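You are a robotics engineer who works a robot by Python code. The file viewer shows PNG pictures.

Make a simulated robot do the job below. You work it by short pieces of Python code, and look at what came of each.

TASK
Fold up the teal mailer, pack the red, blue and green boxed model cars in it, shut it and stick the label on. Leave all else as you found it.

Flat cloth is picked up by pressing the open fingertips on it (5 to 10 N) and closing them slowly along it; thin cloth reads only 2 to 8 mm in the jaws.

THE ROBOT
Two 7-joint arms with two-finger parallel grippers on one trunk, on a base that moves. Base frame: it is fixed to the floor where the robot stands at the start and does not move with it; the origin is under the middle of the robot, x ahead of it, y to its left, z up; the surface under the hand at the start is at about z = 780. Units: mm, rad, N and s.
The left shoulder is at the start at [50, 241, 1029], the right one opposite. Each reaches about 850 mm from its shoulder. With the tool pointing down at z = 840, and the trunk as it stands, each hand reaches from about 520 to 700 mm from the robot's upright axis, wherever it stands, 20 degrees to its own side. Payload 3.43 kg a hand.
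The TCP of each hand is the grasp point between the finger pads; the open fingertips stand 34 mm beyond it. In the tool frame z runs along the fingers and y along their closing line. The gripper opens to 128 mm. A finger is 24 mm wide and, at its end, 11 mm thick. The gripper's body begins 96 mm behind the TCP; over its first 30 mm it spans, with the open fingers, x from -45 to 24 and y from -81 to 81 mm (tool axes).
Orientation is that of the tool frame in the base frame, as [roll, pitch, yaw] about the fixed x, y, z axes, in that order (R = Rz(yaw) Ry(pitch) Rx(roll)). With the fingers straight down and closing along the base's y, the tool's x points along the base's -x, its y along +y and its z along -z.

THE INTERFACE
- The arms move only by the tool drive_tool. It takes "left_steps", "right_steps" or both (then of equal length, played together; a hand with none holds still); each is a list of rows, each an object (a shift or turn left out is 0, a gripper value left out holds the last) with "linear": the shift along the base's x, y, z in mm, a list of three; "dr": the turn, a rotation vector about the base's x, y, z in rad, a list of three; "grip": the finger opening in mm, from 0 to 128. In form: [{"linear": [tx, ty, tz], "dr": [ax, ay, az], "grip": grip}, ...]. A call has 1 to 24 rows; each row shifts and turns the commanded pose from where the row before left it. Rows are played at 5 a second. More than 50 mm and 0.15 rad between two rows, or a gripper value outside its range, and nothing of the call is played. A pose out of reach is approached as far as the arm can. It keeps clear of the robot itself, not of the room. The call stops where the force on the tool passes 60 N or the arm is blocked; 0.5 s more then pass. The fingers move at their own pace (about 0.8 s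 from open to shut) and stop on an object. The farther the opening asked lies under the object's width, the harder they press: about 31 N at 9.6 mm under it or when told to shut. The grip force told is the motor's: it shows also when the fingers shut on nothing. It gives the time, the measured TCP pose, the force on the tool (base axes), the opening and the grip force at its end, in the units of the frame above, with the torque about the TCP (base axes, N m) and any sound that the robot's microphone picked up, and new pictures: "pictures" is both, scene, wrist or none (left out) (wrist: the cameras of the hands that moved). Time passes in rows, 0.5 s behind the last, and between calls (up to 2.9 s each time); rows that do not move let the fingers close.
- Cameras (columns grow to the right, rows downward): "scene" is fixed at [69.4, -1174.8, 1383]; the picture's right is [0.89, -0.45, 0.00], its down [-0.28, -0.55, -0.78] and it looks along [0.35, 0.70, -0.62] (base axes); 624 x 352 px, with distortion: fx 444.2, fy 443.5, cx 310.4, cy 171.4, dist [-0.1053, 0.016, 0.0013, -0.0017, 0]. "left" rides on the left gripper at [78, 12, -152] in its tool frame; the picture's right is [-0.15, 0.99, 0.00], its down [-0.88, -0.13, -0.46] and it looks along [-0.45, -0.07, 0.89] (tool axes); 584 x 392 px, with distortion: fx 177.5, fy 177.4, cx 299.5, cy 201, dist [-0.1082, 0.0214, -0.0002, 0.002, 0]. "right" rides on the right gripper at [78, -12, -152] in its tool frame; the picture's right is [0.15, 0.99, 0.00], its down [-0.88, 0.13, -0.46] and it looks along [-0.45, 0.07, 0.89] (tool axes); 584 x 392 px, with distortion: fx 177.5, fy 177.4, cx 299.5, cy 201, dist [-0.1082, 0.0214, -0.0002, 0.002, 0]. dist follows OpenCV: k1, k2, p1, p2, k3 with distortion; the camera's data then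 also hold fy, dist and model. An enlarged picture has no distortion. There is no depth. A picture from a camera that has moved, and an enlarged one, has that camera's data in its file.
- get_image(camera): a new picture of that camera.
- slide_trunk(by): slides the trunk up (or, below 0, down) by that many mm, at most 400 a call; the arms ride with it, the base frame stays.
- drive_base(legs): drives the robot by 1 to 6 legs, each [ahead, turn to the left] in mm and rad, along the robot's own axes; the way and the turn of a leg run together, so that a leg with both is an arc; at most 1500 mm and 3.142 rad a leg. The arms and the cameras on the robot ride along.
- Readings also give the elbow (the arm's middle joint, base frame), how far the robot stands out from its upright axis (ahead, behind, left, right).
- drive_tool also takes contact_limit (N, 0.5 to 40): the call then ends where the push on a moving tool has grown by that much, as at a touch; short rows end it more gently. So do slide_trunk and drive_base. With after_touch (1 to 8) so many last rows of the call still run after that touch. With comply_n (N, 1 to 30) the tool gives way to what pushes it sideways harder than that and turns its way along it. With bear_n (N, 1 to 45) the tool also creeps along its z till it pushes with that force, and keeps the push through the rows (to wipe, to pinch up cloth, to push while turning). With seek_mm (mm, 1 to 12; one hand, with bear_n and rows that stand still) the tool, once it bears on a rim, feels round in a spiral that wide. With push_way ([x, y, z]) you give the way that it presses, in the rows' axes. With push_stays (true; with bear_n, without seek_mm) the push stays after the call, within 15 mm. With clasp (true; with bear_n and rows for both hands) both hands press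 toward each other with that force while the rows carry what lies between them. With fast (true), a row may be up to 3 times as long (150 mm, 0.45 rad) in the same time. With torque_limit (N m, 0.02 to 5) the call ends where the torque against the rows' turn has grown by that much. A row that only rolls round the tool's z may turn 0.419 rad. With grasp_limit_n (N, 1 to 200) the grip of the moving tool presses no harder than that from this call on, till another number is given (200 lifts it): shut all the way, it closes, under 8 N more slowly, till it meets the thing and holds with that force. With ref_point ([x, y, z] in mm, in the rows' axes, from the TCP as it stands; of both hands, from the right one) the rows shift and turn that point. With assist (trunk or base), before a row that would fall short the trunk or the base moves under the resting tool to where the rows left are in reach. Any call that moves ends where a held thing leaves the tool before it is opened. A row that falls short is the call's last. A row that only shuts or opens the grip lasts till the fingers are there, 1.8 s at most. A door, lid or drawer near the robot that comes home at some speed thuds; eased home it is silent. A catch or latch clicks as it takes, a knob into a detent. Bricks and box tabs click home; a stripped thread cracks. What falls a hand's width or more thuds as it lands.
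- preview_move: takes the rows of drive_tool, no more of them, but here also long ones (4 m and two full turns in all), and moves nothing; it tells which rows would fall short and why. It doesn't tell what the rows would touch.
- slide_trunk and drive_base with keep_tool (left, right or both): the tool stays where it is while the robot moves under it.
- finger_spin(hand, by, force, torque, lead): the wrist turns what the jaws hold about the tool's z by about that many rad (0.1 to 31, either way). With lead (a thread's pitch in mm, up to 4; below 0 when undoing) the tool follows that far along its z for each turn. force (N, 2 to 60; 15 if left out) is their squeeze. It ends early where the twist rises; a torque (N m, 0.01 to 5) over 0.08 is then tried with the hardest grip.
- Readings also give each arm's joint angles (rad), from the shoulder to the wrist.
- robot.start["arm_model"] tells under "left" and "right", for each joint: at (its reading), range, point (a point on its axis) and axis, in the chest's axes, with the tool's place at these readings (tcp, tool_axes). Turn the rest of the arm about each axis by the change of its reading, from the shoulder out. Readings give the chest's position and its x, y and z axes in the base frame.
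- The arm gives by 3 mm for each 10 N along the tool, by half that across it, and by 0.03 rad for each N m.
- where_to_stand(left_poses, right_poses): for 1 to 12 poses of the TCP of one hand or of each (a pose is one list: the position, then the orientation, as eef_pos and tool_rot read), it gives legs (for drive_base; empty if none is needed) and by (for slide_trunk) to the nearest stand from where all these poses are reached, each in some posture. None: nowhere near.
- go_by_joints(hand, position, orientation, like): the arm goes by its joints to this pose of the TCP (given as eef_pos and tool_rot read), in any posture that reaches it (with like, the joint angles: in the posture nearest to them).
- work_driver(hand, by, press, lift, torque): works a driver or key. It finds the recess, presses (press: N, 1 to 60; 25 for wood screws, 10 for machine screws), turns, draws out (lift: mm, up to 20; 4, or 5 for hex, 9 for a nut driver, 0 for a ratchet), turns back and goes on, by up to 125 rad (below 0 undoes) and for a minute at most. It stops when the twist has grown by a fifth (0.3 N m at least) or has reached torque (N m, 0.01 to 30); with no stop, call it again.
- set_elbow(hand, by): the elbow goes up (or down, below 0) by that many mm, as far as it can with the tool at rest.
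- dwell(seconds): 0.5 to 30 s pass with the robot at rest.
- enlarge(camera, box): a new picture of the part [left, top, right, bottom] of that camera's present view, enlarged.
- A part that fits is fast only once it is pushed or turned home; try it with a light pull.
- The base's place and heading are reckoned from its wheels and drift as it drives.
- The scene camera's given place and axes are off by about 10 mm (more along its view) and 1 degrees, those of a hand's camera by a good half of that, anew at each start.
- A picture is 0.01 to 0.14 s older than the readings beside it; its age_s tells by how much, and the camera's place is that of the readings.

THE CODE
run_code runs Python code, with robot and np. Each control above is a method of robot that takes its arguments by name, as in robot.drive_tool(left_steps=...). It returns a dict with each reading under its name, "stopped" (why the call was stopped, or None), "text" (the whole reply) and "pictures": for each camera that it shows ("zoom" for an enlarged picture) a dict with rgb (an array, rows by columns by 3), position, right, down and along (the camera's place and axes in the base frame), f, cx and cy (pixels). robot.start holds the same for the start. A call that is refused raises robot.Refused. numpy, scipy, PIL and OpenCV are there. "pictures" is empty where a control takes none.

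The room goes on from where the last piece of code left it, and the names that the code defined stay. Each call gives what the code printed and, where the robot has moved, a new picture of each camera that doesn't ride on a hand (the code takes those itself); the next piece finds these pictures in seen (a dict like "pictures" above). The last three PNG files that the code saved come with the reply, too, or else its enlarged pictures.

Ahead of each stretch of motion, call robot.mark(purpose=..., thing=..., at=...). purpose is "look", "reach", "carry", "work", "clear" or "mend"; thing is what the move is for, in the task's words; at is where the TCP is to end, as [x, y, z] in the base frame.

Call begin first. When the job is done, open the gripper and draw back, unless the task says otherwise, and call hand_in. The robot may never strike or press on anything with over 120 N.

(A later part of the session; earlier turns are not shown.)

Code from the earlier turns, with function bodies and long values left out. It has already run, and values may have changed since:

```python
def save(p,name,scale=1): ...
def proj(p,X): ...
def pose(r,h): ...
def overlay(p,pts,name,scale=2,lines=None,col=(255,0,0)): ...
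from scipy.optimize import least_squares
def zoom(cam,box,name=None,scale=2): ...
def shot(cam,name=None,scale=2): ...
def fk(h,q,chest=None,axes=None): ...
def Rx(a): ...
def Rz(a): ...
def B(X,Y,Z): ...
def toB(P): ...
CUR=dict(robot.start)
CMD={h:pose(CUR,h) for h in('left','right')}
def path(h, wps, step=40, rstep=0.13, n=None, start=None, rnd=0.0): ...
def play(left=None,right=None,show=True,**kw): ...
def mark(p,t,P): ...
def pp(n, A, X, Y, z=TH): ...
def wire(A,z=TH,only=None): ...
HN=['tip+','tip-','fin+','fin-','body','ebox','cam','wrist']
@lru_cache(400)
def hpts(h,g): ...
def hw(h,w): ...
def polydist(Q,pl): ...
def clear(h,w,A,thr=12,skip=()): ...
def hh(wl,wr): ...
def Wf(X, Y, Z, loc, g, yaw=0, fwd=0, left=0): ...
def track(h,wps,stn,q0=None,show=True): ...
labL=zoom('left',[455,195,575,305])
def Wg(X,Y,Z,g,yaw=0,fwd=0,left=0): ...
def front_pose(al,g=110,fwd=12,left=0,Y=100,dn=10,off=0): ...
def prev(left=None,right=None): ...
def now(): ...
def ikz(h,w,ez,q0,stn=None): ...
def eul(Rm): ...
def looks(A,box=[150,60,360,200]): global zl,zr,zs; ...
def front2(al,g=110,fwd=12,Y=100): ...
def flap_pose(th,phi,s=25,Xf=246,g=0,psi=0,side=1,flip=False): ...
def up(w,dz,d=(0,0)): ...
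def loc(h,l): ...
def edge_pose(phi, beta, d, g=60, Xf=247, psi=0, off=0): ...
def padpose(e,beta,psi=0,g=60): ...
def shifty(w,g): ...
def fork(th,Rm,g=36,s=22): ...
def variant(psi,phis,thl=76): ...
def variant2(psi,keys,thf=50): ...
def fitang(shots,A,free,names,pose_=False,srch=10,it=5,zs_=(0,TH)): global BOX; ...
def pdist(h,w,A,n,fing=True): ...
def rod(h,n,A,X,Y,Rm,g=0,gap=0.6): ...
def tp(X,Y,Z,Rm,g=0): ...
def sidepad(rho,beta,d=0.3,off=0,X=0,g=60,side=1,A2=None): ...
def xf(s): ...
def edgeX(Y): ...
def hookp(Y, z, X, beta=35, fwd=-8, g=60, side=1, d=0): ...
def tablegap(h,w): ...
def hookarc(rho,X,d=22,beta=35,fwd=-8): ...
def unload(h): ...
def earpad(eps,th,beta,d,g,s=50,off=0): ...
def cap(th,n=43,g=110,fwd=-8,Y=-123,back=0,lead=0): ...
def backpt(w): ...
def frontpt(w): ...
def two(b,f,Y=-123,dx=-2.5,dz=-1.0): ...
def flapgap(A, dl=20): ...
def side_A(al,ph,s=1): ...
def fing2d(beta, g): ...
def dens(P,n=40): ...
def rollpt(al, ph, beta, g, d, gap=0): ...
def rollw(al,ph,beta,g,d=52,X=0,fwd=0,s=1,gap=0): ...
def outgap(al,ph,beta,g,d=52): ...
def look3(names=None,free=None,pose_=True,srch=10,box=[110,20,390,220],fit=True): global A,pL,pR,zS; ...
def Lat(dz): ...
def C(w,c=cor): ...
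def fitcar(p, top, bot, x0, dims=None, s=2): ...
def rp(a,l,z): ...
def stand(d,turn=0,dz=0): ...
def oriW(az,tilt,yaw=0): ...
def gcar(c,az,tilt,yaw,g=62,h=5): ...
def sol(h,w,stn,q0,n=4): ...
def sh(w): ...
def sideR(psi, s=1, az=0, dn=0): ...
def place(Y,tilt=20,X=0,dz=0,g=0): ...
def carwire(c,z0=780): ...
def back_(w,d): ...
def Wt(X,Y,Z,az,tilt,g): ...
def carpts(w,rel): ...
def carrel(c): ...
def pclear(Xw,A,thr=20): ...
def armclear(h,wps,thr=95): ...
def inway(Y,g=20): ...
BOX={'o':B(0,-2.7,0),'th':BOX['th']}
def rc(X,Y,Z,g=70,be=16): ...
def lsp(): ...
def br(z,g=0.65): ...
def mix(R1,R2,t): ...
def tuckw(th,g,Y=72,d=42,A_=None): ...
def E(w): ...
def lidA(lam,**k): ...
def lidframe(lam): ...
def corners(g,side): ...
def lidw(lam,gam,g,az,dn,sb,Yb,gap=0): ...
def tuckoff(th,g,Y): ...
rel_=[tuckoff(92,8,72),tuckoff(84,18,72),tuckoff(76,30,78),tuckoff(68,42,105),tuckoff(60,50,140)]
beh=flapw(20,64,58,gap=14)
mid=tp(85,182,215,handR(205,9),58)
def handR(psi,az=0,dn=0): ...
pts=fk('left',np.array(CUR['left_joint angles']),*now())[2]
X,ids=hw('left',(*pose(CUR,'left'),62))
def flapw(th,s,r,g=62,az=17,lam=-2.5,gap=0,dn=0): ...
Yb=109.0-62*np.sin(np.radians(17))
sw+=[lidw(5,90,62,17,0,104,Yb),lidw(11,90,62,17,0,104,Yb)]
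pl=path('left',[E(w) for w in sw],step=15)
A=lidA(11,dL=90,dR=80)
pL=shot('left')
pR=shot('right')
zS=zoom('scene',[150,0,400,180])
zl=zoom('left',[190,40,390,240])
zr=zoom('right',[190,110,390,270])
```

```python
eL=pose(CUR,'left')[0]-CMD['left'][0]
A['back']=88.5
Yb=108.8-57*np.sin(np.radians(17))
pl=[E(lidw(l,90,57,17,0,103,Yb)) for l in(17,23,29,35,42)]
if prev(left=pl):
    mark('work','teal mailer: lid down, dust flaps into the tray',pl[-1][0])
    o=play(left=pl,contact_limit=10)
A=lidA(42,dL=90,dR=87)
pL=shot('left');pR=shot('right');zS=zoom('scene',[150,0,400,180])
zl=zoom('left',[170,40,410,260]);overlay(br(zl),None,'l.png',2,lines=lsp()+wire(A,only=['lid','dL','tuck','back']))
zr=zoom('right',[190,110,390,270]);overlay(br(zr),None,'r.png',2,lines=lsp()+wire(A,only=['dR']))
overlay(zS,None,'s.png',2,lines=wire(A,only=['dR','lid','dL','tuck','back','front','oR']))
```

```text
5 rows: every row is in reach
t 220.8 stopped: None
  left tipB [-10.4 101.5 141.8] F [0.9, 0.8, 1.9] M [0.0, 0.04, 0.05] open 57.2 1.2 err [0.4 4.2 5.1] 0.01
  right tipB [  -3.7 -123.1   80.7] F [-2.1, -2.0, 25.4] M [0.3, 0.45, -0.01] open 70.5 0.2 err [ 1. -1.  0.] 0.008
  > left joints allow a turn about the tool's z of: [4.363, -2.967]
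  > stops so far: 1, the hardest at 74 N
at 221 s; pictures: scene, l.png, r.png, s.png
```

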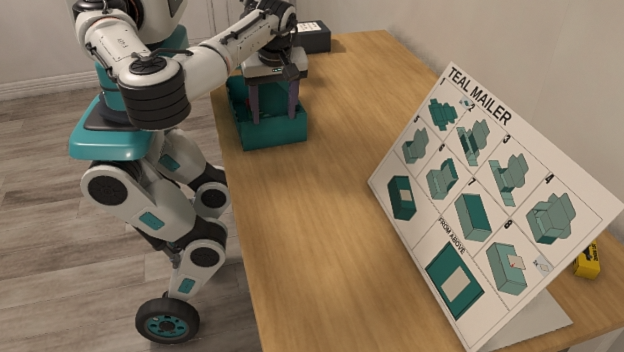

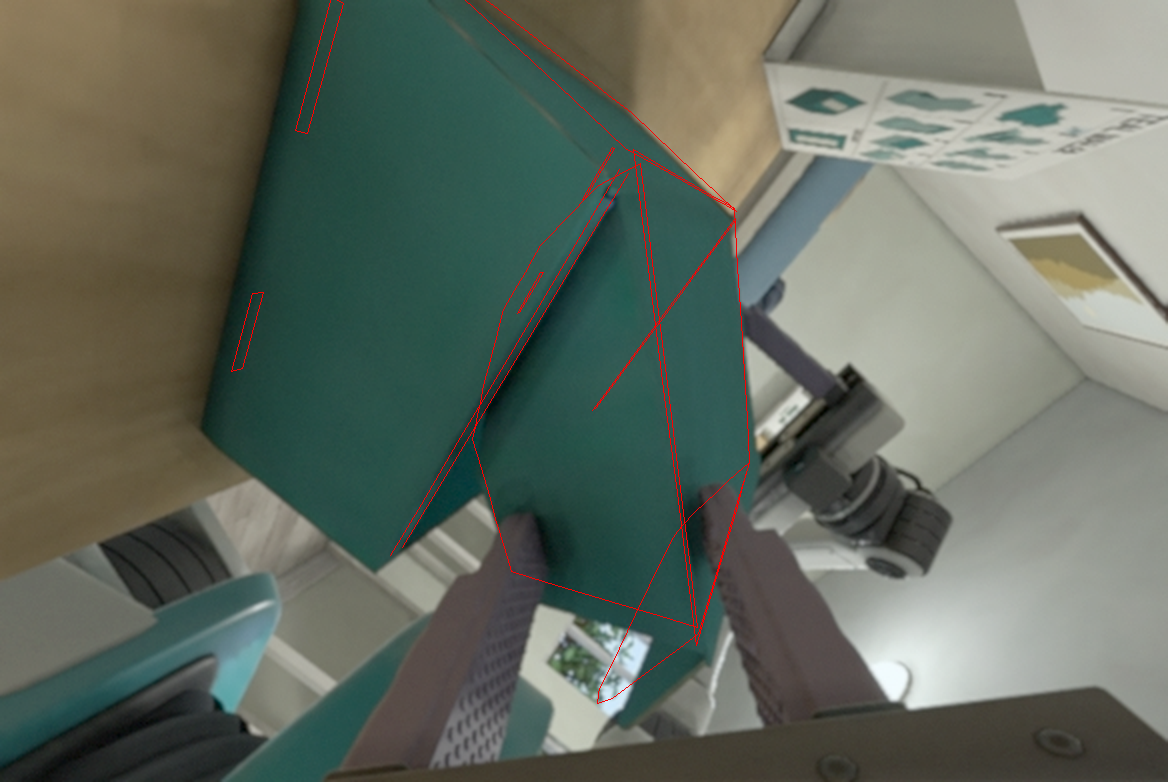

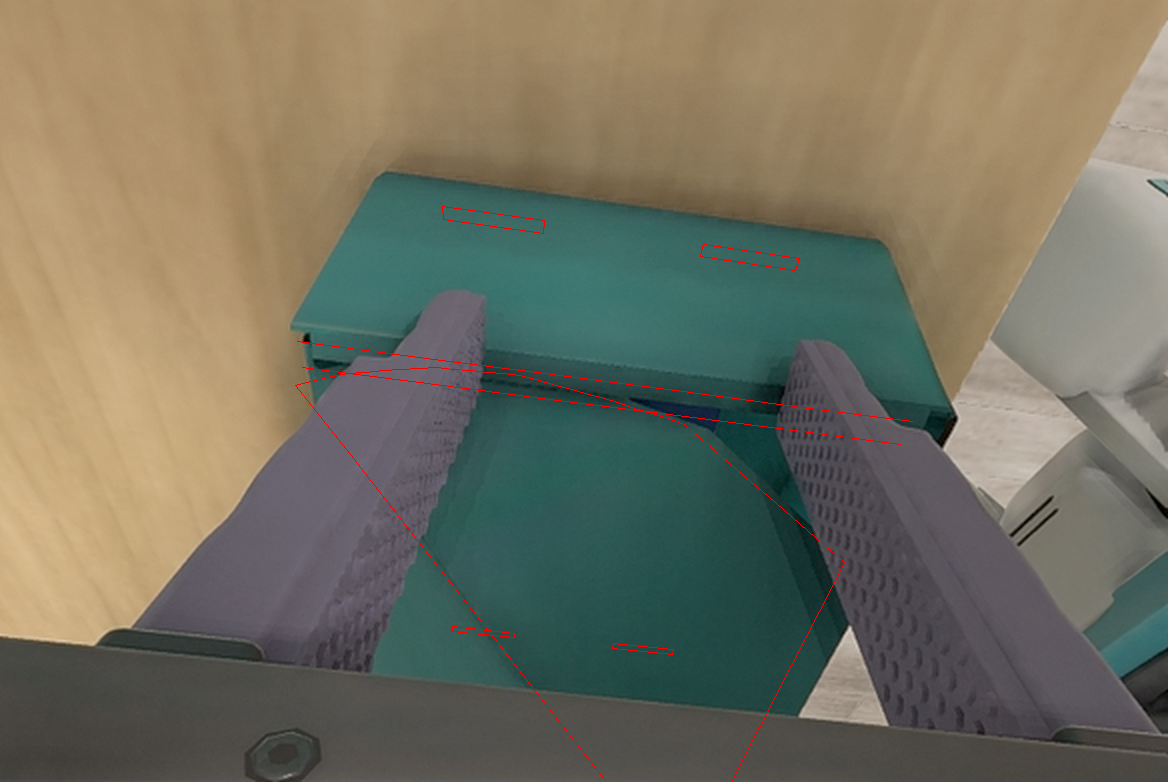

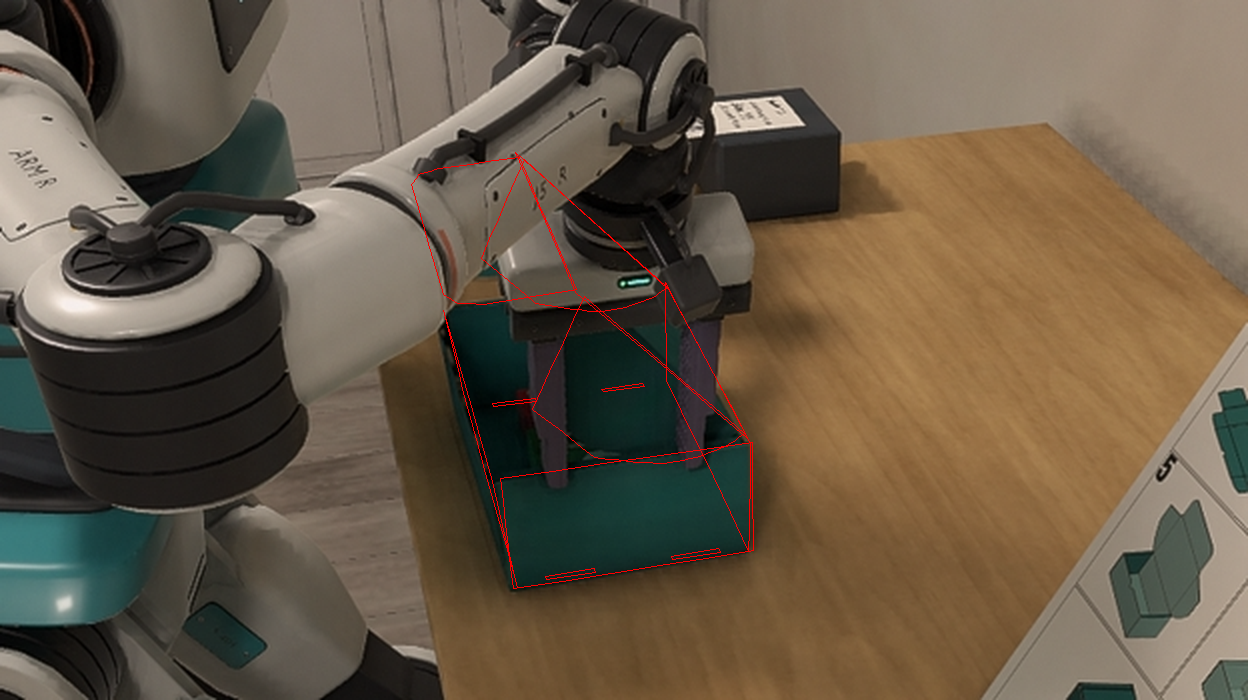

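```python
A['back']=91;A['lid']=40
zl2=zoom('left',[150,60,400,310])
A=fitang([pL,pR,zl2],A,['back','lid','tuck','front'],['front','back','lid','tuck','dL','oL','oR'],srch=7,pose_=True)
overlay(br(zl2),None,'l.png',2,lines=lsp()+wire(A,only=['lid','dL','tuck','back','front','oL']))
def tuckang(w,lam):
    X,ids=hw('left',w);Xb=toB(X);H,sh_,m=lidframe(lam);C_=H+sh_*147.7
    k=(np.abs(Xb[:,1])<104)&np.isin(ids,[i for i,n in enumerate(HN) if n in('tip-','fin-')])
    if not k.any(): return None
    s=(Xb[k]-C_)@sh_;mm=(Xb[k]-C_)@m;r=np.hypot(s,mm);a=np.degrees(np.arctan2(-mm,s))+np.degrees(np.arcsin(np.minimum(1.4/r,1)))
    a[r>73.5]=-99;i=a.argmax();return round(a[i],1),round(r[i],1)
PRN=np.array([[x,y,865] for x in np.linspace(600,770,12) for y in np.linspace(110,250,10)])
def prn(w):
    X,ids=hw('left',w);Q=np.c_[np.clip(X[:,0],600,775),np.clip(X[:,1],107,260),np.minimum(X[:,2],867)];return round(np.linalg.norm(X-Q,axis=1).min())
lam0=A['back']+A['lid']-90;print(lam0)
ks=[(lam0+1,75,66,17,0,104,90),(lam0+2,55,80,17,2,104,90),(lam0+3,35,96,16,4,104,90),(46,16,104,14,6,106,88),(47,14,104,6,7,106,62),(47,14,100,0,8,107,40),
    (48,25,80,0,8,107,40),(49,36,64,0,8,108,40),(52,44,54,0,8,109,40),(56,46,49,0,8,110,40),(61,46,49,0,8,110,40),(66,45,50,0,8,110,40)]
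for k in ks:
    w=lidw(*k);ta=tuckang(w,k[0]);th=max(50,ta[0]) if ta else 50;A2=lidA(k[0],tuck=th)
    tip=pp('tuck',A2,376,0,0)
    print(k,toB(w[0]+34*w[1][:,2]).round(),ta,'tip',tip.round(),clear('left',w,A2,thr=12),prn(w))
```

```text
192 pts med 0.6 {'front': 84.2, 'back': 89.2, 'dL': 90.0, 'lid': 41.6, 'tuck': 46.6, 'dR': 87.0, 'beL': 90.0, 'feL': 90.0, 'oL': 90.0, 'iL': 90.0, 'beR': 90.0, 'feR': 90.0, 'sL': 90.0, 'oR': 90.0, 'sR': 90.0, 'iR': 90.0} {'o': array([ 392.8, -228.4,  780. ]), 'th': np.float64(-12.51824790381822)}
40.817991964607984
(np.float64(41.817991964607984), 75, 66, 17, 0, 104, 90) [-17. 100. 146.] None tip [-95.   0. 189.] {'lid': ('tip+', 0.0), 'dL': ('tip-', 0.0)} 71
(np.float64(42.817991964607984), 55, 80, 17, 2, 104, 90) [-26. 102. 157.] None tip [-97.   0. 186.] {'lid': ('tip+', 0.0), 'dL': ('tip+', 5.8)} 71
(np.float64(43.817991964607984), 35, 96, 16, 4, 104, 90) [-33. 103. 172.] None tip [-99.   0. 183.] {'lid': ('tip+', 0.0), 'tuck': ('tip-', 11.0), 'dL': ('tip+', 4.6)} 76
(46, 16, 104, 14, 6, 106, 88) [-35.  98. 187.] None tip [-102.    0.  177.] {'lid': ('tip+', 0.0), 'dL': ('tip+', 3.9)} 95
(47, 14, 104, 6, 7, 106, 62) [-37.  64. 187.] (np.float64(24.2), np.float64(61.3)) tip [-104.    0.  173.] {'lid': ('tip+', 0.0), 'dL': ('fin+', 4.7)} 143
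(47, 14, 100, 0, 8, 107, 40) [-37.  37. 186.] (np.float64(25.8), np.float64(58.4)) tip [-104.    0.  173.] {'lid': ('tip+', 0.0), 'dL': ('fin+', 6.4)} 181
(48, 25, 80, 0, 8, 107, 40) [-33.  38. 172.] (np.float64(53.3), np.float64(42.8)) tip [-105.    0.  166.] {'lid': ('tip+', 0.0), 'tuck': ('tip-', 0.0), 'dL': ('fin+', 6.6)} 169
(49, 36, 64, 0, 8, 108, 40) [-30.  40. 162.] (np.float64(84.4), np.float64(37.4)) tip [-89.   0. 128.] {'lid': ('tip+', 0.0), 'tuck': ('tip-', 0.0), 'dL': ('fin+', 7.0)} 160
(52, 44, 54, 0, 8, 109, 40) [-30.  40. 152.] (np.float64(104.5), np.float64(37.7)) tip [-70.   0. 104.] {'lid': ('tip+', 0.0), 'tuck': ('tip-', 0.0), 'dL': ('fin+', 7.5)} 154
(56, 46, 49, 0, 8, 110, 40) [-33.  41. 144.] (np.float64(111.7), np.float64(36.5)) tip [-62.   0.  91.] {'lid': ('tip+', 0.0), 'tuck': ('tip-', 0.0), 'dL': ('fin-', 6.4)} 149
(61, 46, 49, 0, 8, 110, 40) [-38.  41. 134.] (np.float64(111.7), np.float64(36.5)) tip [-63.   0.  79.] {'lid': ('tip+', 0.0), 'tuck': ('tip-', 0.0), 'dL': ('fin-', 5.7)} 147
(66, 45, 50, 0, 8, 110, 40) [-43.  41. 124.] (np.float64(109.8), np.float64(31.4)) tip [-65.   0.  67.] {'lid': ('tip+', 0.0), 'tuck': ('fin-', 0.0), 'dL': ('fin-', 6.3)} 147
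at 221 s; pictures: l.png
```

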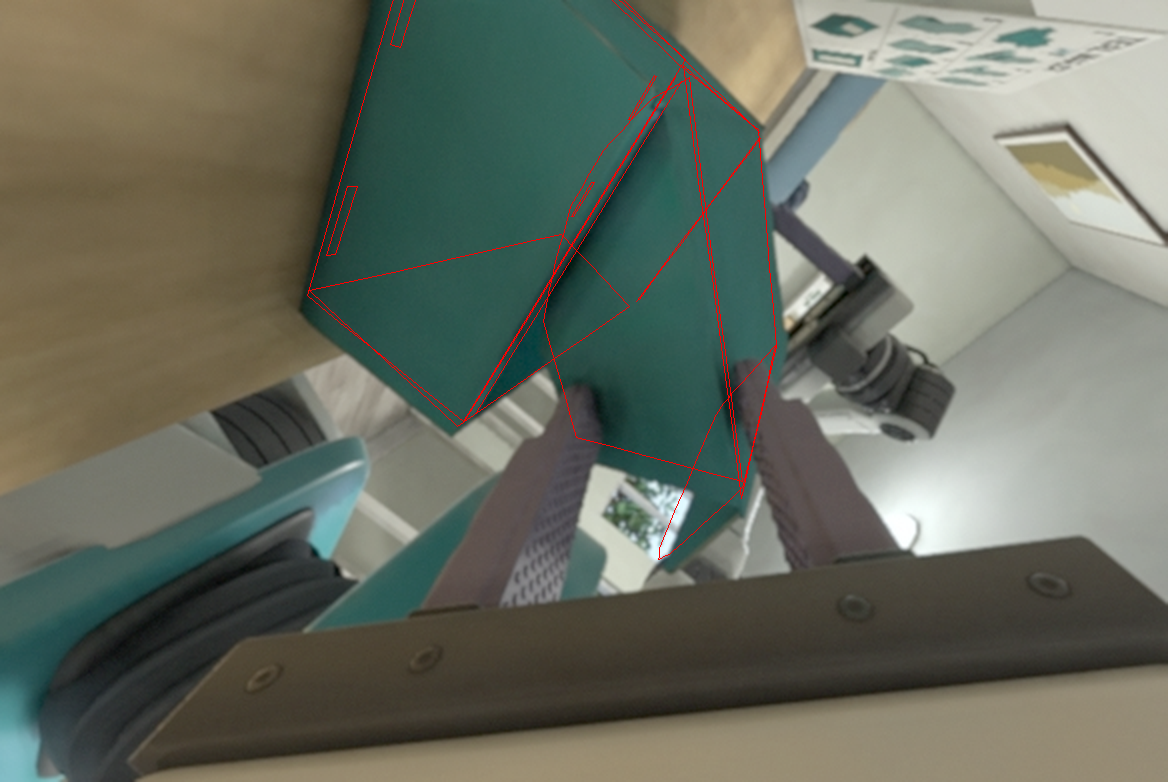

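```python
BOX={'o':np.array([394.9,-227.4,780]),'th':-10.34}
zr=zoom('right',[215,130,375,250]);save(br(zr),'r.png',2)
zl=zoom('left',[195,60,375,280]);save(br(zl,0.55),'l.png',2)
zs=zoom('scene',[215,60,325,160]);save(br(zs),'s.png',2)
```

```text
at 221 s; pictures: r.png, l.png, s.png
```

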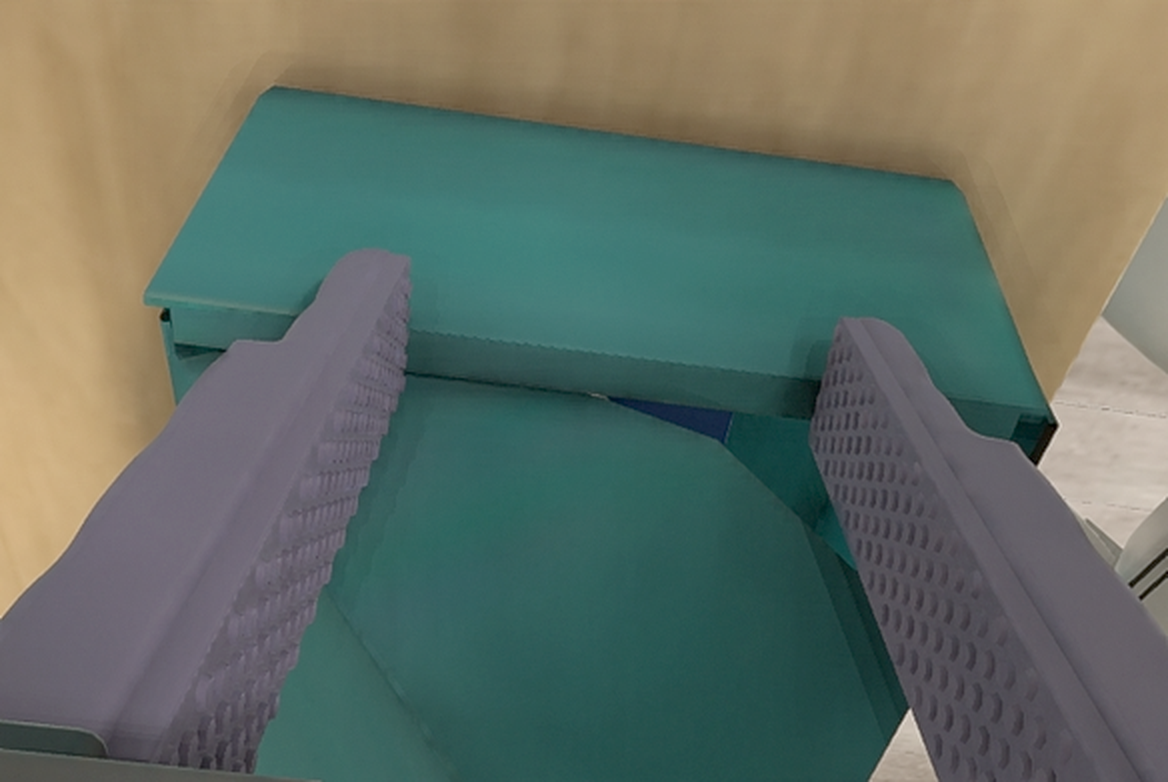

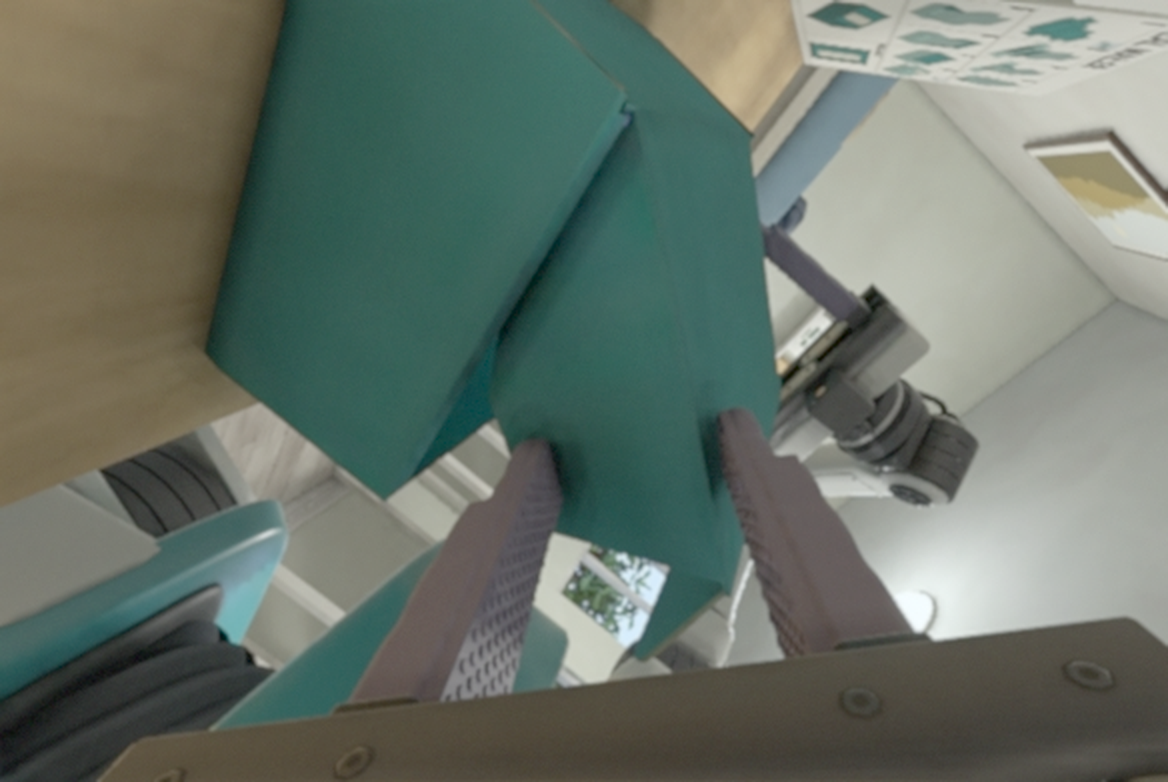

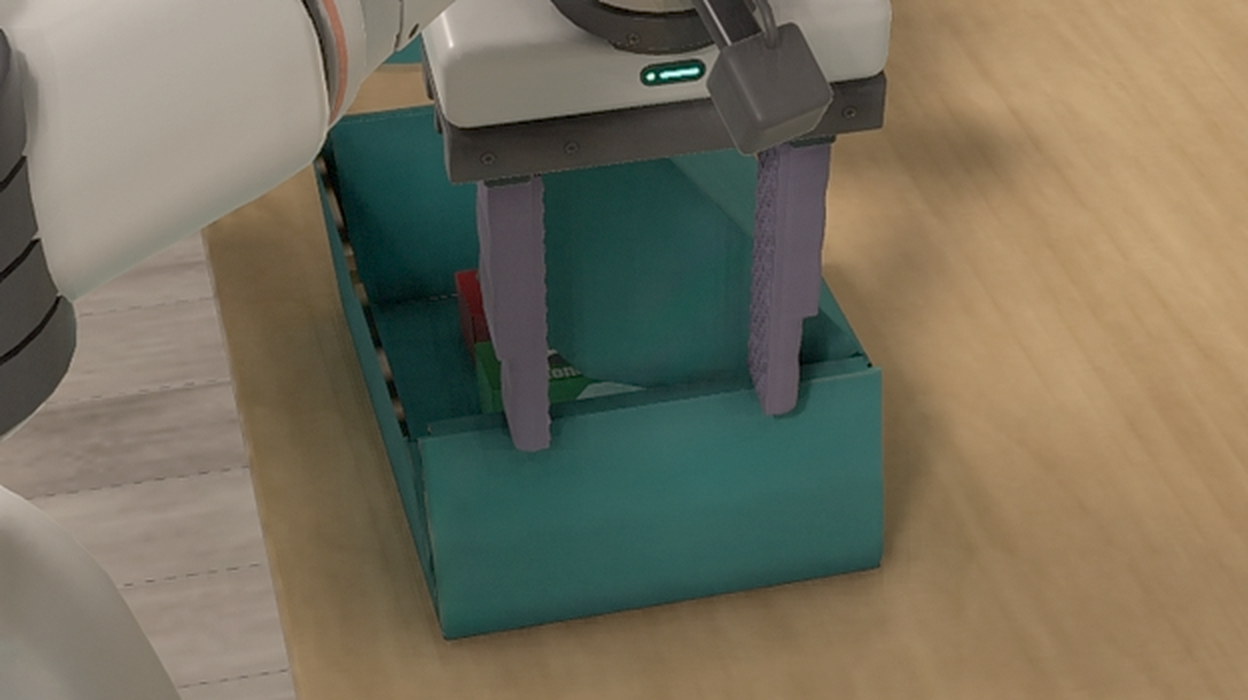

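```python
def ptfit(obs,free,A0,pose_=True,wt=None):
    global BOX
    B0=dict(BOX);x0=np.r_[[A0[f] for f in free],0,0,0]
    def setx(x):
        global BOX
        BOX={'o':B0['o']+[x[-3],x[-2],0],'th':B0['th']+x[-1]} if pose_ else B0
        return {**A0,**dict(zip(free,x))}
    def f(x):
        A2=setx(x);r=[]
        for p,uv,q in obs:
            Pw=B(*(pp(q[0],A2,*q[1:]) if isinstance(q[0],str) else q));d=np.dot(Pw-p['position'],p['along'])
            r+=list((proj(p,Pw)[0]-((np.array(uv)+.5)/2-.5))*d/p['f'])
        return np.r_[r,(x-x0)*0.02]
    s=least_squares(f,x0,loss='soft_l1');A2=setx(s.x)
    print({k:round(A2[k],1) for k in free},BOX,'\n',s.fun[:2*len(obs)].reshape(-1,2).round(1).tolist());return A2
obs=[(zr,(272,86),(77.4,-121.2,1)),(zr,(955,182),(-77.4,-121.2,1)),(zr,(145,300),(77.4,-122,80.5)),(zr,(1048,408),(-77.4,-122,80.5)),
     (zr,(1057,424),('front',-154.8,-117.9,0)),(zr,(161,311),('back',154.8,-117.9,0)),
     (zl,(205,349),(-77.4,121.2,1)),(zl,(386,497),(-77.4,121.5,80.5)),(zl,(625,97),(77.4,121.5,80.5)),
     (zl,(752,134),('back',154.8,-117.9,0)),(zl,(724,590),('lid',303.5,109.3,0)),(zl,(642,660),('tuck',372,94,0))]
A=ptfit(obs,['back','lid','tuck','front'],A)
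overlay(br(zl,0.55),None,'l.png',2,lines=lsp()+wire(A,z=0,only=['lid','dL','tuck','back','front','oL']))
overlay(br(zs),None,'s.png',2,lines=lsp()+wire(A,z=0,only=['lid','dR','tuck','back','front','oR']))
```

```text
{'back': np.float64(90.8), 'lid': np.float64(38.6), 'tuck': np.float64(42.1), 'front': np.float64(87.2)} {'o': array([ 388.9, -228.8,  780. ]), 'th': np.float64(-9.363657715831899)} 
 [[-0.2, 1.6], [0.4, 0.4], [0.8, 0.3], [-0.5, 0.0], [-0.0, 0.4], [0.0, 1.8], [3.2, 1.5], [1.7, -0.8], [-0.6, -0.8], [-0.1, 0.6], [-0.5, -1.3], [0.6, -1.6]]
at 221 s; pictures: l.png, s.png
```

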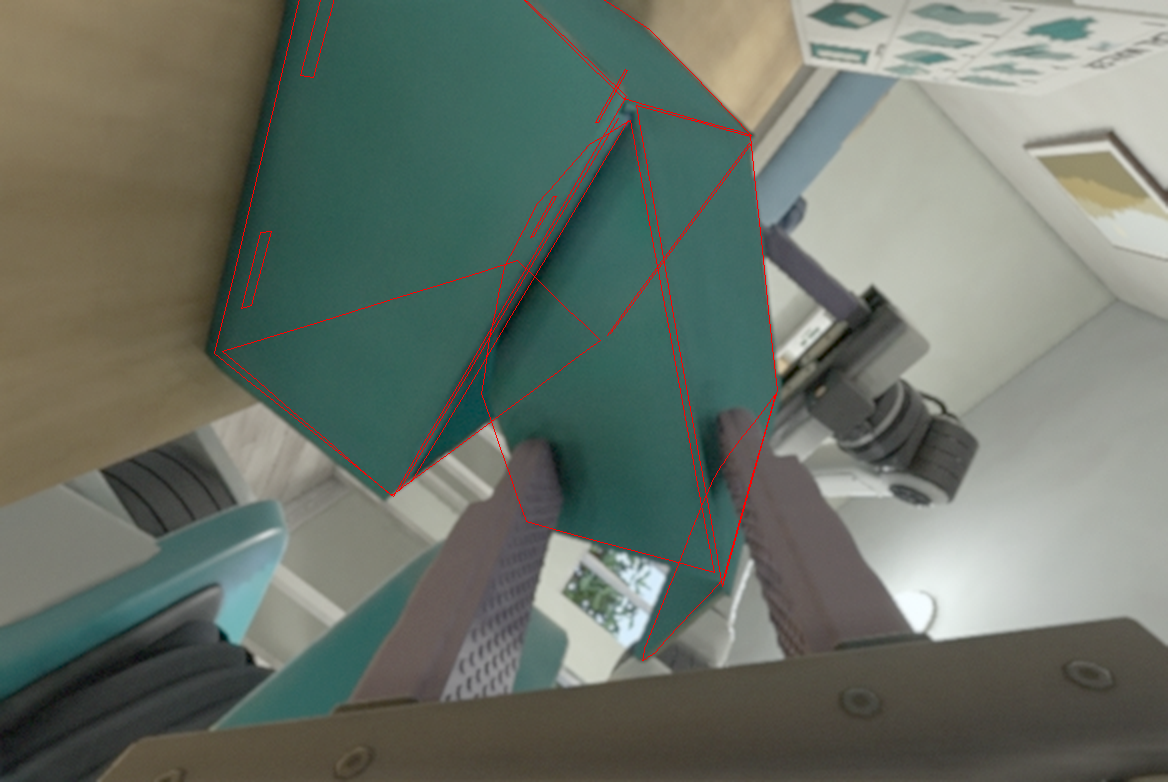

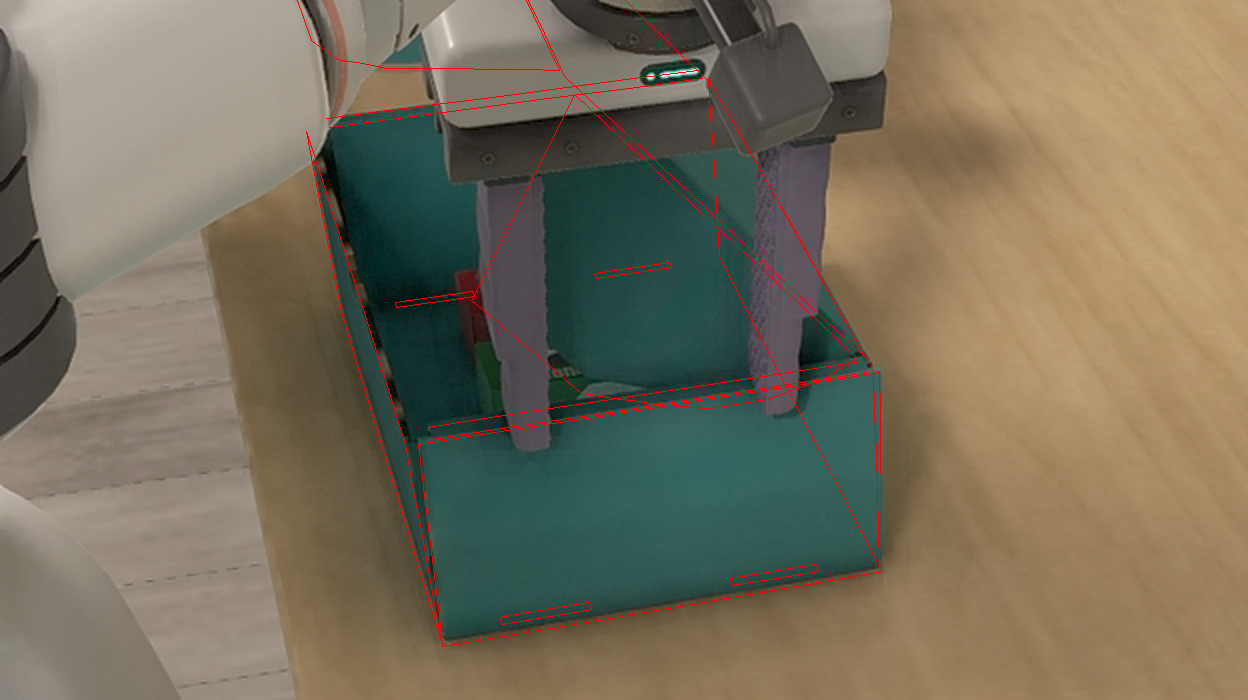

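```python
eL=pose(CUR,'left')[0]-CMD['left'][0];print(eL)
eL=np.array([0.4,3.5,4.5])
ks=[(40,75,66,17,0,100,92),(40.5,55,82,17,2,100,91),(41,33,100,16,4,100,91),(42,12,110,14,6,101,89),(42,10,110,6,7,101,64),(42,11,106,0,8,102,42),
    (42,22,90,0,8,102,40),(43,33,74,0,8,102,40),(44,41,64,0,8,102,40),(46,46,57,0,8,103,40),(50,47,55,0,8,105,40)]
wl=[]
for k in ks:
    w=lidw(*k);ta=tuckang(w,k[0]);th=max(42,ta[0]) if ta else 42;A2=lidA(k[0],tuck=th);wl.append(E(w))
    print(k,toB(w[0]+34*w[1][:,2]).round(),ta,'tip',pp('tuck',A2,376,0,0).round(),clear('left',w,A2,thr=12),prn(w))
p1=path('left',wl[:6],step=30,rstep=0.145);p2=path('left',wl[6:],start=p1[-1],n=8)
ok=prev(left=p1+p2)
print([r[0] for r in armclear('left',wl)])
```

```text
[0.4 4.2 5.1]
(40, 75, 66, 17, 0, 100, 92) [-15. 102. 146.] None tip [-93.   0. 205.] {'lid': ('tip+', 0.0), 'dL': ('tip-', 1.6)} 73
(40.5, 55, 82, 17, 2, 100, 91) [-23. 103. 158.] None tip [-94.   0. 203.] {'lid': ('tip+', 0.0), 'dL': ('tip+', 5.7)} 82
(41, 33, 100, 16, 4, 100, 91) [-29. 104. 177.] None tip [-95.   0. 202.] {'lid': ('tip+', 0.0), 'dL': ('tip+', 4.4)} 90
(42, 12, 110, 14, 6, 101, 89) [-27.  99. 196.] None tip [-97.   0. 199.] {'lid': ('tip+', 0.0), 'dL': ('tip+', 3.3)} 110
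(42, 10, 110, 6, 7, 101, 64) [-27.  66. 198.] (np.float64(18.1), np.float64(62.3)) tip [-97.   0. 199.] {'lid': ('tip+', 0.0), 'dL': ('fin+', 4.0)} 159
(42, 11, 106, 0, 8, 102, 42) [-27.  38. 196.] (np.float64(21.3), np.float64(59.2)) tip [-97.   0. 199.] {'lid': ('tip+', 0.0), 'dL': ('fin+', 5.7)} 197
(42, 22, 90, 0, 8, 102, 40) [-25.  37. 183.] (np.float64(47.1), np.float64(47.0)) tip [-97.   0. 193.] {'lid': ('tip+', 0.0), 'tuck': ('tip-', 0.0), 'dL': ('fin+', 6.0)} 188
(43, 33, 74, 0, 8, 102, 40) [-23.  39. 171.] (np.float64(78.2), np.float64(41.0)) tip [-89.   0. 151.] {'lid': ('tip+', 0.0), 'tuck': ('tip-', 0.0), 'dL': ('fin+', 6.3)} 178
(44, 41, 64, 0, 8, 102, 40) [-21.  40. 163.] (np.float64(99.1), np.float64(41.7)) tip [-73.   0. 129.] {'lid': ('tip+', 0.0), 'tuck': ('tip-', 0.0), 'dL': ('fin+', 6.6)} 172
(46, 46, 57, 0, 8, 103, 40) [-22.  40. 157.] (np.float64(110.6), np.float64(42.5)) tip [-62.   0. 116.] {'lid': ('tip+', 0.0), 'tuck': ('tip-', 0.0), 'dL': ('fin+', 6.9)} 169
(50, 47, 55, 0, 8, 105, 40) [-27.  40. 151.] (np.float64(111.3), np.float64(41.8)) tip [-63.   0. 106.] {'lid': ('tip+', 0.0), 'tuck': ('tip-', 0.0), 'dL': ('fin-', 7.4)} 166
20 rows: left hand would fall short: row 12 (row 12: joint 4 at its end (1 is at the shoulder); short by 18.0 mm and 0.07 rad; another posture of the arm reaches the last pose; with assist the robot looks for a place from which the rows are in reach)
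[[1.28, 1.25, -1.87, 2.23, -0.07, 0.58, 0.63], [1.31, 1.24, -1.92, 2.22, 0.03, 0.63, 0.87], [1.32, 1.27, -1.96, 2.26, 0.16, 0.64, 1.11], [1.35, 1.3, -1.99, 2.34, 0.29, 0.57, 1.34], [1.24, 1.25, -1.81, 2.48, 0.46, 0.23, 1.25], [1.08, 1.13, -1.6, 2.49, 0.47, -0.01, 1.26], [0.99, 1.13, -1.55, 2.49, 0.34, -0.03, 1.14], [0.93, 1.13, -1.53, 2.49, 0.21, -0.04, 1.02], [0.9, 1.13, -1.52, 2.48, 0.11, -0.04, 0.93], [0.88, 1.13, -1.52, 2.47, 0.04, -0.03, 0.86], [0.83, 1.13, -1.5, 2.47, -0.02, -0.04, 0.8]]
at 221 s; pictures: scene
```

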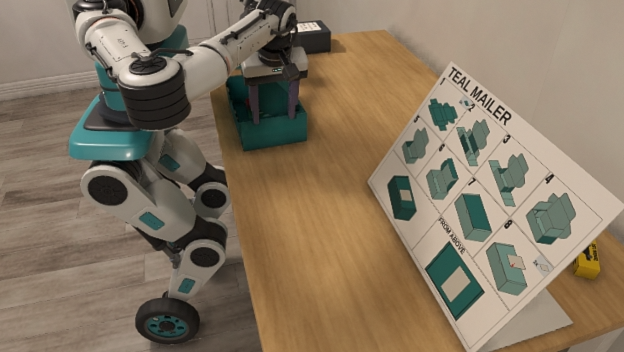

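```python
def tuckang(w,lam):
    P,Rm,g=w;G=np.array([[x,-g/2-t,z] for x in(-11.5,11.5) for t in(0,11) for z in np.arange(-40,34.1,1)]);Xb=toB(G@Rm.T+P)
    H,sh_,m=lidframe(lam);C_=H+sh_*147.7;k=np.abs(Xb[:,1])<104
    if not k.any(): return None
    s=(Xb[k]-C_)@sh_;mm=(Xb[k]-C_)@m;r=np.hypot(s,mm);a=np.degrees(np.arctan2(-mm,s))+np.degrees(np.arcsin(np.minimum(1.4/r,1)))
    a[r>73.5]=-99;i=a.argmax();return round(float(a[i]),1),round(float(r[i]),1),round(float(Xb[k][i,1]))
ks=[(40,75,66,17,0,100,92),(40.5,55,82,17,1,100,91),(41,33,102,16,2,100,91),(42,12,112,15,2,101,89),(42,11,112,11,2,101,70),(42,12,108,8,2,102,52),
    (42,22,95,8,2,102,52),(43,33,79,8,2,102,52),(44,41,69,8,2,102,52),(46,46,63,8,2,103,52),(50,47,60,8,2,105,52)]
wl=[]
for k in ks:
    w=lidw(*k);ta=tuckang(w,k[0]);th=max(42,ta[0]) if ta else 42;A2=lidA(k[0],tuck=th);wl.append(E(w))
    print(k,toB(w[0]+34*w[1][:,2]).round(),ta,'tip',pp('tuck',A2,376,0,0).round(),clear('left',w,A2,thr=12),prn(w))
p1=path('left',wl[:6],step=30,rstep=0.145);p2=path('left',wl[6:],start=p1[-1],n=8)
ok=prev(left=p1+p2)
print([r[0] for r in armclear('left',wl)])
```

```text
(40, 75, 66, 17, 0, 100, 92) [-15. 102. 146.] None tip [-93.   0. 205.] {'lid': ('tip+', 0.0), 'dL': ('tip-', 1.6)} 73
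(40.5, 55, 82, 17, 1, 100, 91) [-23. 103. 158.] None tip [-94.   0. 203.] {'lid': ('tip+', 0.0), 'dL': ('tip+', 5.5)} 78
(41, 33, 102, 16, 2, 100, 91) [-30. 105. 177.] None tip [-95.   0. 202.] {'lid': ('tip+', 0.0), 'dL': ('tip+', 4.0)} 84
(42, 12, 112, 15, 2, 101, 89) [-27. 102. 196.] None tip [-97.   0. 199.] {'lid': ('tip+', 0.0), 'dL': ('tip+', 2.7)} 93
(42, 11, 112, 11, 2, 101, 70) [-28.  80. 197.] (19.5, 62.7, 89) tip [-97.   0. 199.] {'lid': ('tip+', 0.0), 'dL': ('tip+', 3.4)} 117
(42, 12, 108, 8, 2, 102, 52) [-28.  58. 196.] (21.6, 60.6, 65) tip [-97.   0. 199.] {'lid': ('tip+', 0.0), 'dL': ('fin+', 2.6)} 134
(42, 22, 95, 8, 2, 102, 52) [-27.  58. 185.] (44.6, 45.6, 104) tip [-97.   0. 196.] {'lid': ('tip+', 0.0), 'tuck': ('tip-', 0.0), 'dL': ('fin+', 4.0)} 128
(43, 33, 79, 8, 2, 102, 52) [-25.  57. 172.] (76.8, 38.7, 103) tip [-90.   0. 153.] {'lid': ('tip+', 0.0), 'tuck': ('tip-', 0.0), 'dL': ('fin+', 5.6)} 121
(44, 41, 69, 8, 2, 102, 52) [-23.  57. 163.] (99.1, 39.0, 103) tip [-73.   0. 129.] {'lid': ('tip+', 0.0), 'tuck': ('tip-', 0.0), 'dL': ('fin+', 6.7)} 118
(46, 46, 63, 8, 2, 103, 52) [-24.  56. 157.] (110.2, 40.2, 104) tip [-62.   0. 116.] {'lid': ('tip+', 0.0), 'tuck': ('tip-', 0.1), 'dL': ('fin-', 4.3)} 118
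(50, 47, 60, 8, 2, 105, 52) [-29.  56. 151.] (112.3, 39.1, 104) tip [-62.   0. 106.] {'lid': ('tip+', 0.0), 'tuck': ('tip-', 0.1), 'dL': ('fin-', 2.8)} 121
19 rows: every row is in reach
[[1.28, 1.25, -1.87, 2.23, -0.07, 0.58, 0.63], [1.29, 1.24, -1.91, 2.22, 0.05, 0.65, 0.83], [1.28, 1.26, -1.95, 2.25, 0.19, 0.67, 1.05], [1.27, 1.27, -1.96, 2.28, 0.35, 0.67, 1.23], [1.23, 1.23, -1.91, 2.35, 0.45, 0.51, 1.15], [1.15, 1.18, -1.8, 2.39, 0.56, 0.36, 1.03], [1.13, 1.17, -1.79, 2.37, 0.48, 0.36, 0.93], [1.11, 1.16, -1.78, 2.34, 0.4, 0.35, 0.8], [1.09, 1.16, -1.76, 2.33, 0.33, 0.34, 0.7], [1.07, 1.15, -1.75, 2.33, 0.29, 0.33, 0.62], [1.04, 1.15, -1.73, 2.34, 0.25, 0.3, 0.54]]
at 221 s; pictures: scene
```

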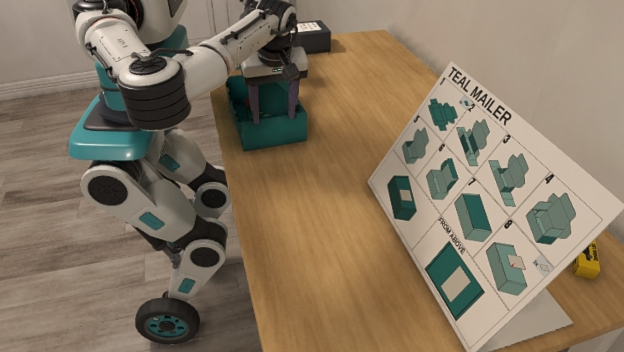

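```python
mark('reach','teal mailer: lid and tuck flap',p1[-1][0])
o=play(left=p1)
A=lidA(42,tuck=42)
zl=zoom('left',[170,60,410,280]);overlay(br(zl,0.55),None,'l.png',2,lines=lsp()+wire(A,z=0,only=['lid','dL','tuck','back','front','oL']))
zr=zoom('right',[215,130,375,250]);overlay(br(zr),None,'r.png',2,lines=lsp()+wire(A,z=0,only=['front','dR','oR']))
```

```text
t 223.5 stopped: None
  left tipB [-27.   57.1 196.4] F [0.1, -0.5, 1.3] M [-0.06, -0.07, 0.06] open 112.5 0.1 err [0.6 2.2 5. ] 0.014
  right tipB [  -0.8 -119.7   80.8] F [-1.2, -1.0, 24.7] M [0.44, 0.73, 0.12] open 70.5 0.4 err [0.7 0.  0.1] 0.016
  > left joints allow a turn about the tool's z of: [5.585, -2.443]
  > stops so far: 1, the hardest at 74 N
at 224 s; pictures: scene, l.png, r.png
```

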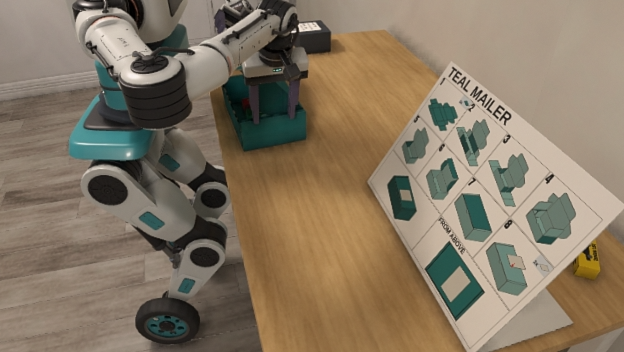

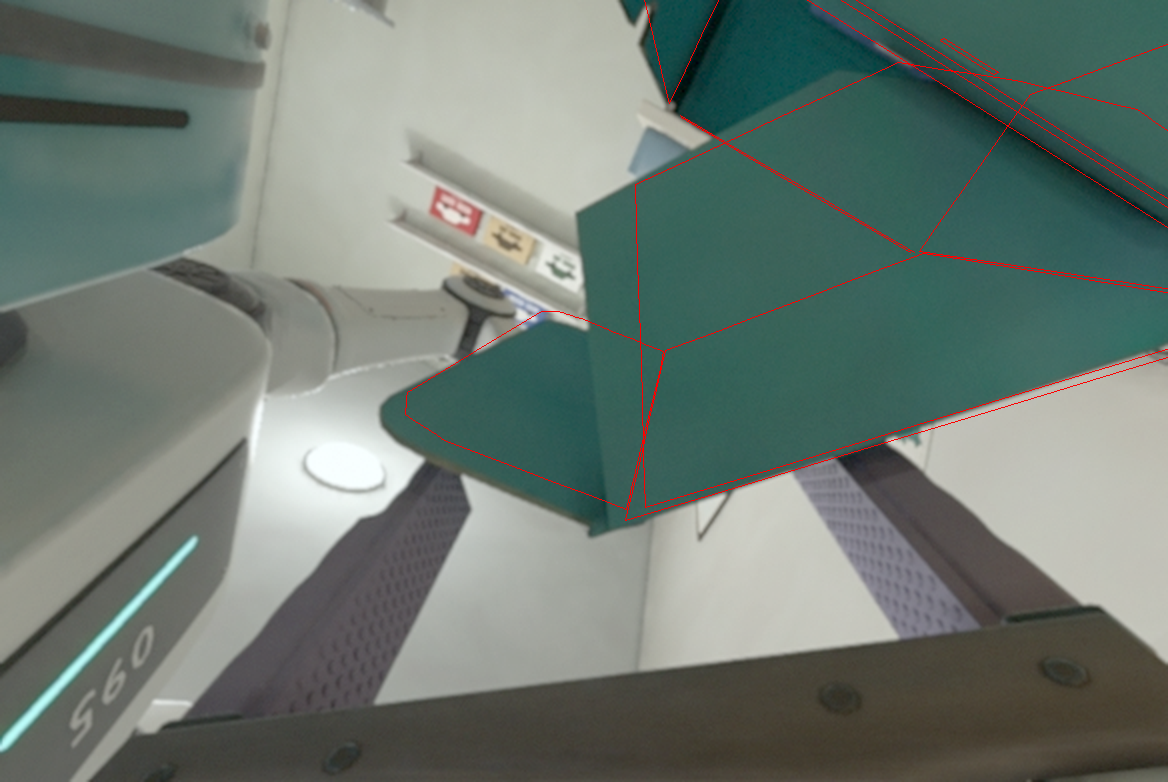

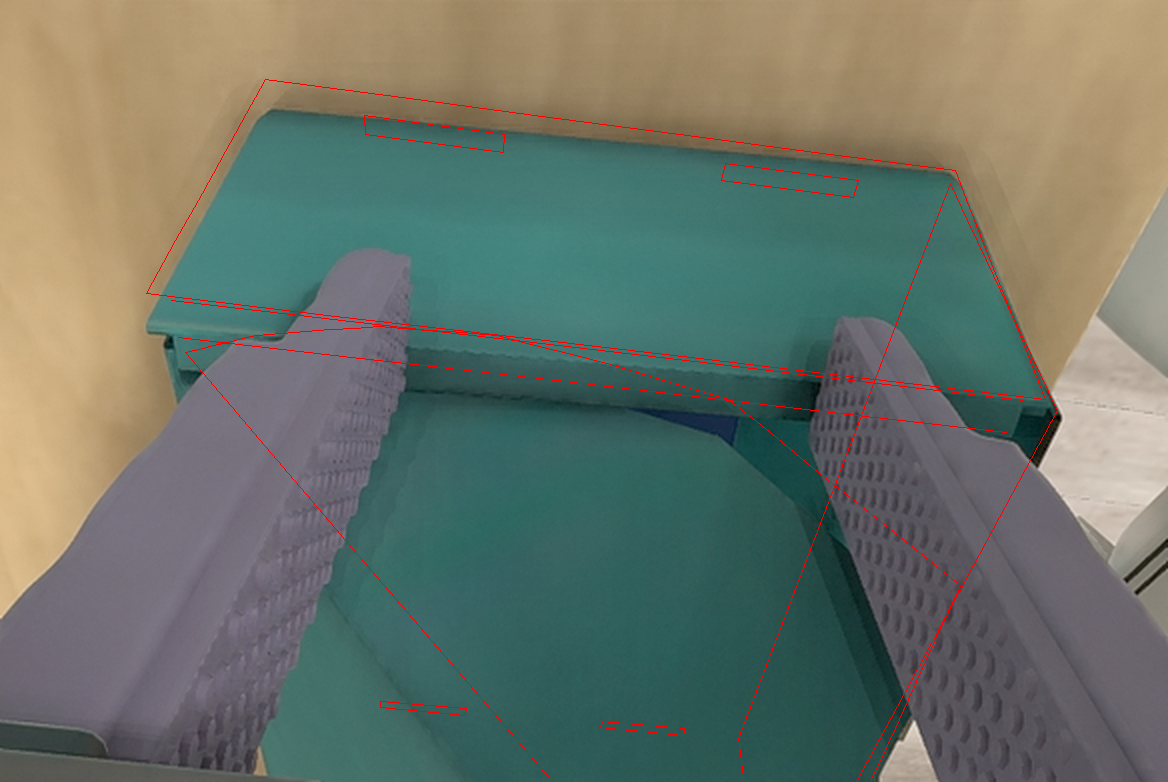

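```python
obs=[(zr,(272,109),(77.4,-121.2,1)),(zr,(952,174),(-77.4,-121.2,1)),(zr,(147,331),(77.4,-122,80.5)),(zr,(1052,402),(-77.4,-122,80.5)),
     (zr,(1060,417),('front',-154.8,-117.9,0)),(zr,(164,341),('back',154.8,-117.9,0)),
     (zl,(590,535),('lid',303.5,109.3,0)),(zl,(577,213),('dL',272.5,179.2,0)),(zl,(837,71),('dL',221.1,179.2,0)),(zl,(383,425),('tuck',372,94,0)),(zl,(670,103),('front',-154.8,-117.9,2.8))]
A=ptfit(obs,['back','lid','tuck','front','dL'],A)
pL=shot('left');overlay(br(pL,0.55),None,'l.png',2,lines=lsp()+wire(A,z=0,only=['lid','dL','tuck','back','front','oL']))
zS=zoom('scene',[200,20,340,160]);overlay(br(zS),None,'s.png',2,lines=lsp()+wire(A,z=0,only=['lid','dR','tuck','back','front','oR']))
print(loc('left',(11,56,34)),loc('left',(-11,56,34)),loc('left',(11,-56,34)))
```

```text
{'back': np.float64(91.1), 'lid': np.float64(37.3), 'tuck': np.float64(44.4), 'front': np.float64(86.0), 'dL': np.float64(87.6)} {'o': array([ 384. , -223.3,  780. ]), 'th': np.float64(-6.7161622775377126)} 
 [[-0.3, 1.2], [0.3, 0.1], [1.6, -0.7], [-1.5, -0.9], [0.9, -0.4], [1.1, 0.8], [3.1, 0.6], [0.3, -1.6], [-0.5, -1.8], [1.3, 0.1], [0.4, 0.6]]
[ 19.7  45.5 155.1] [ 32.5  44.4 173. ] [-70.1  62.4 219.8]
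at 224 s; pictures: l.png, s.png
```

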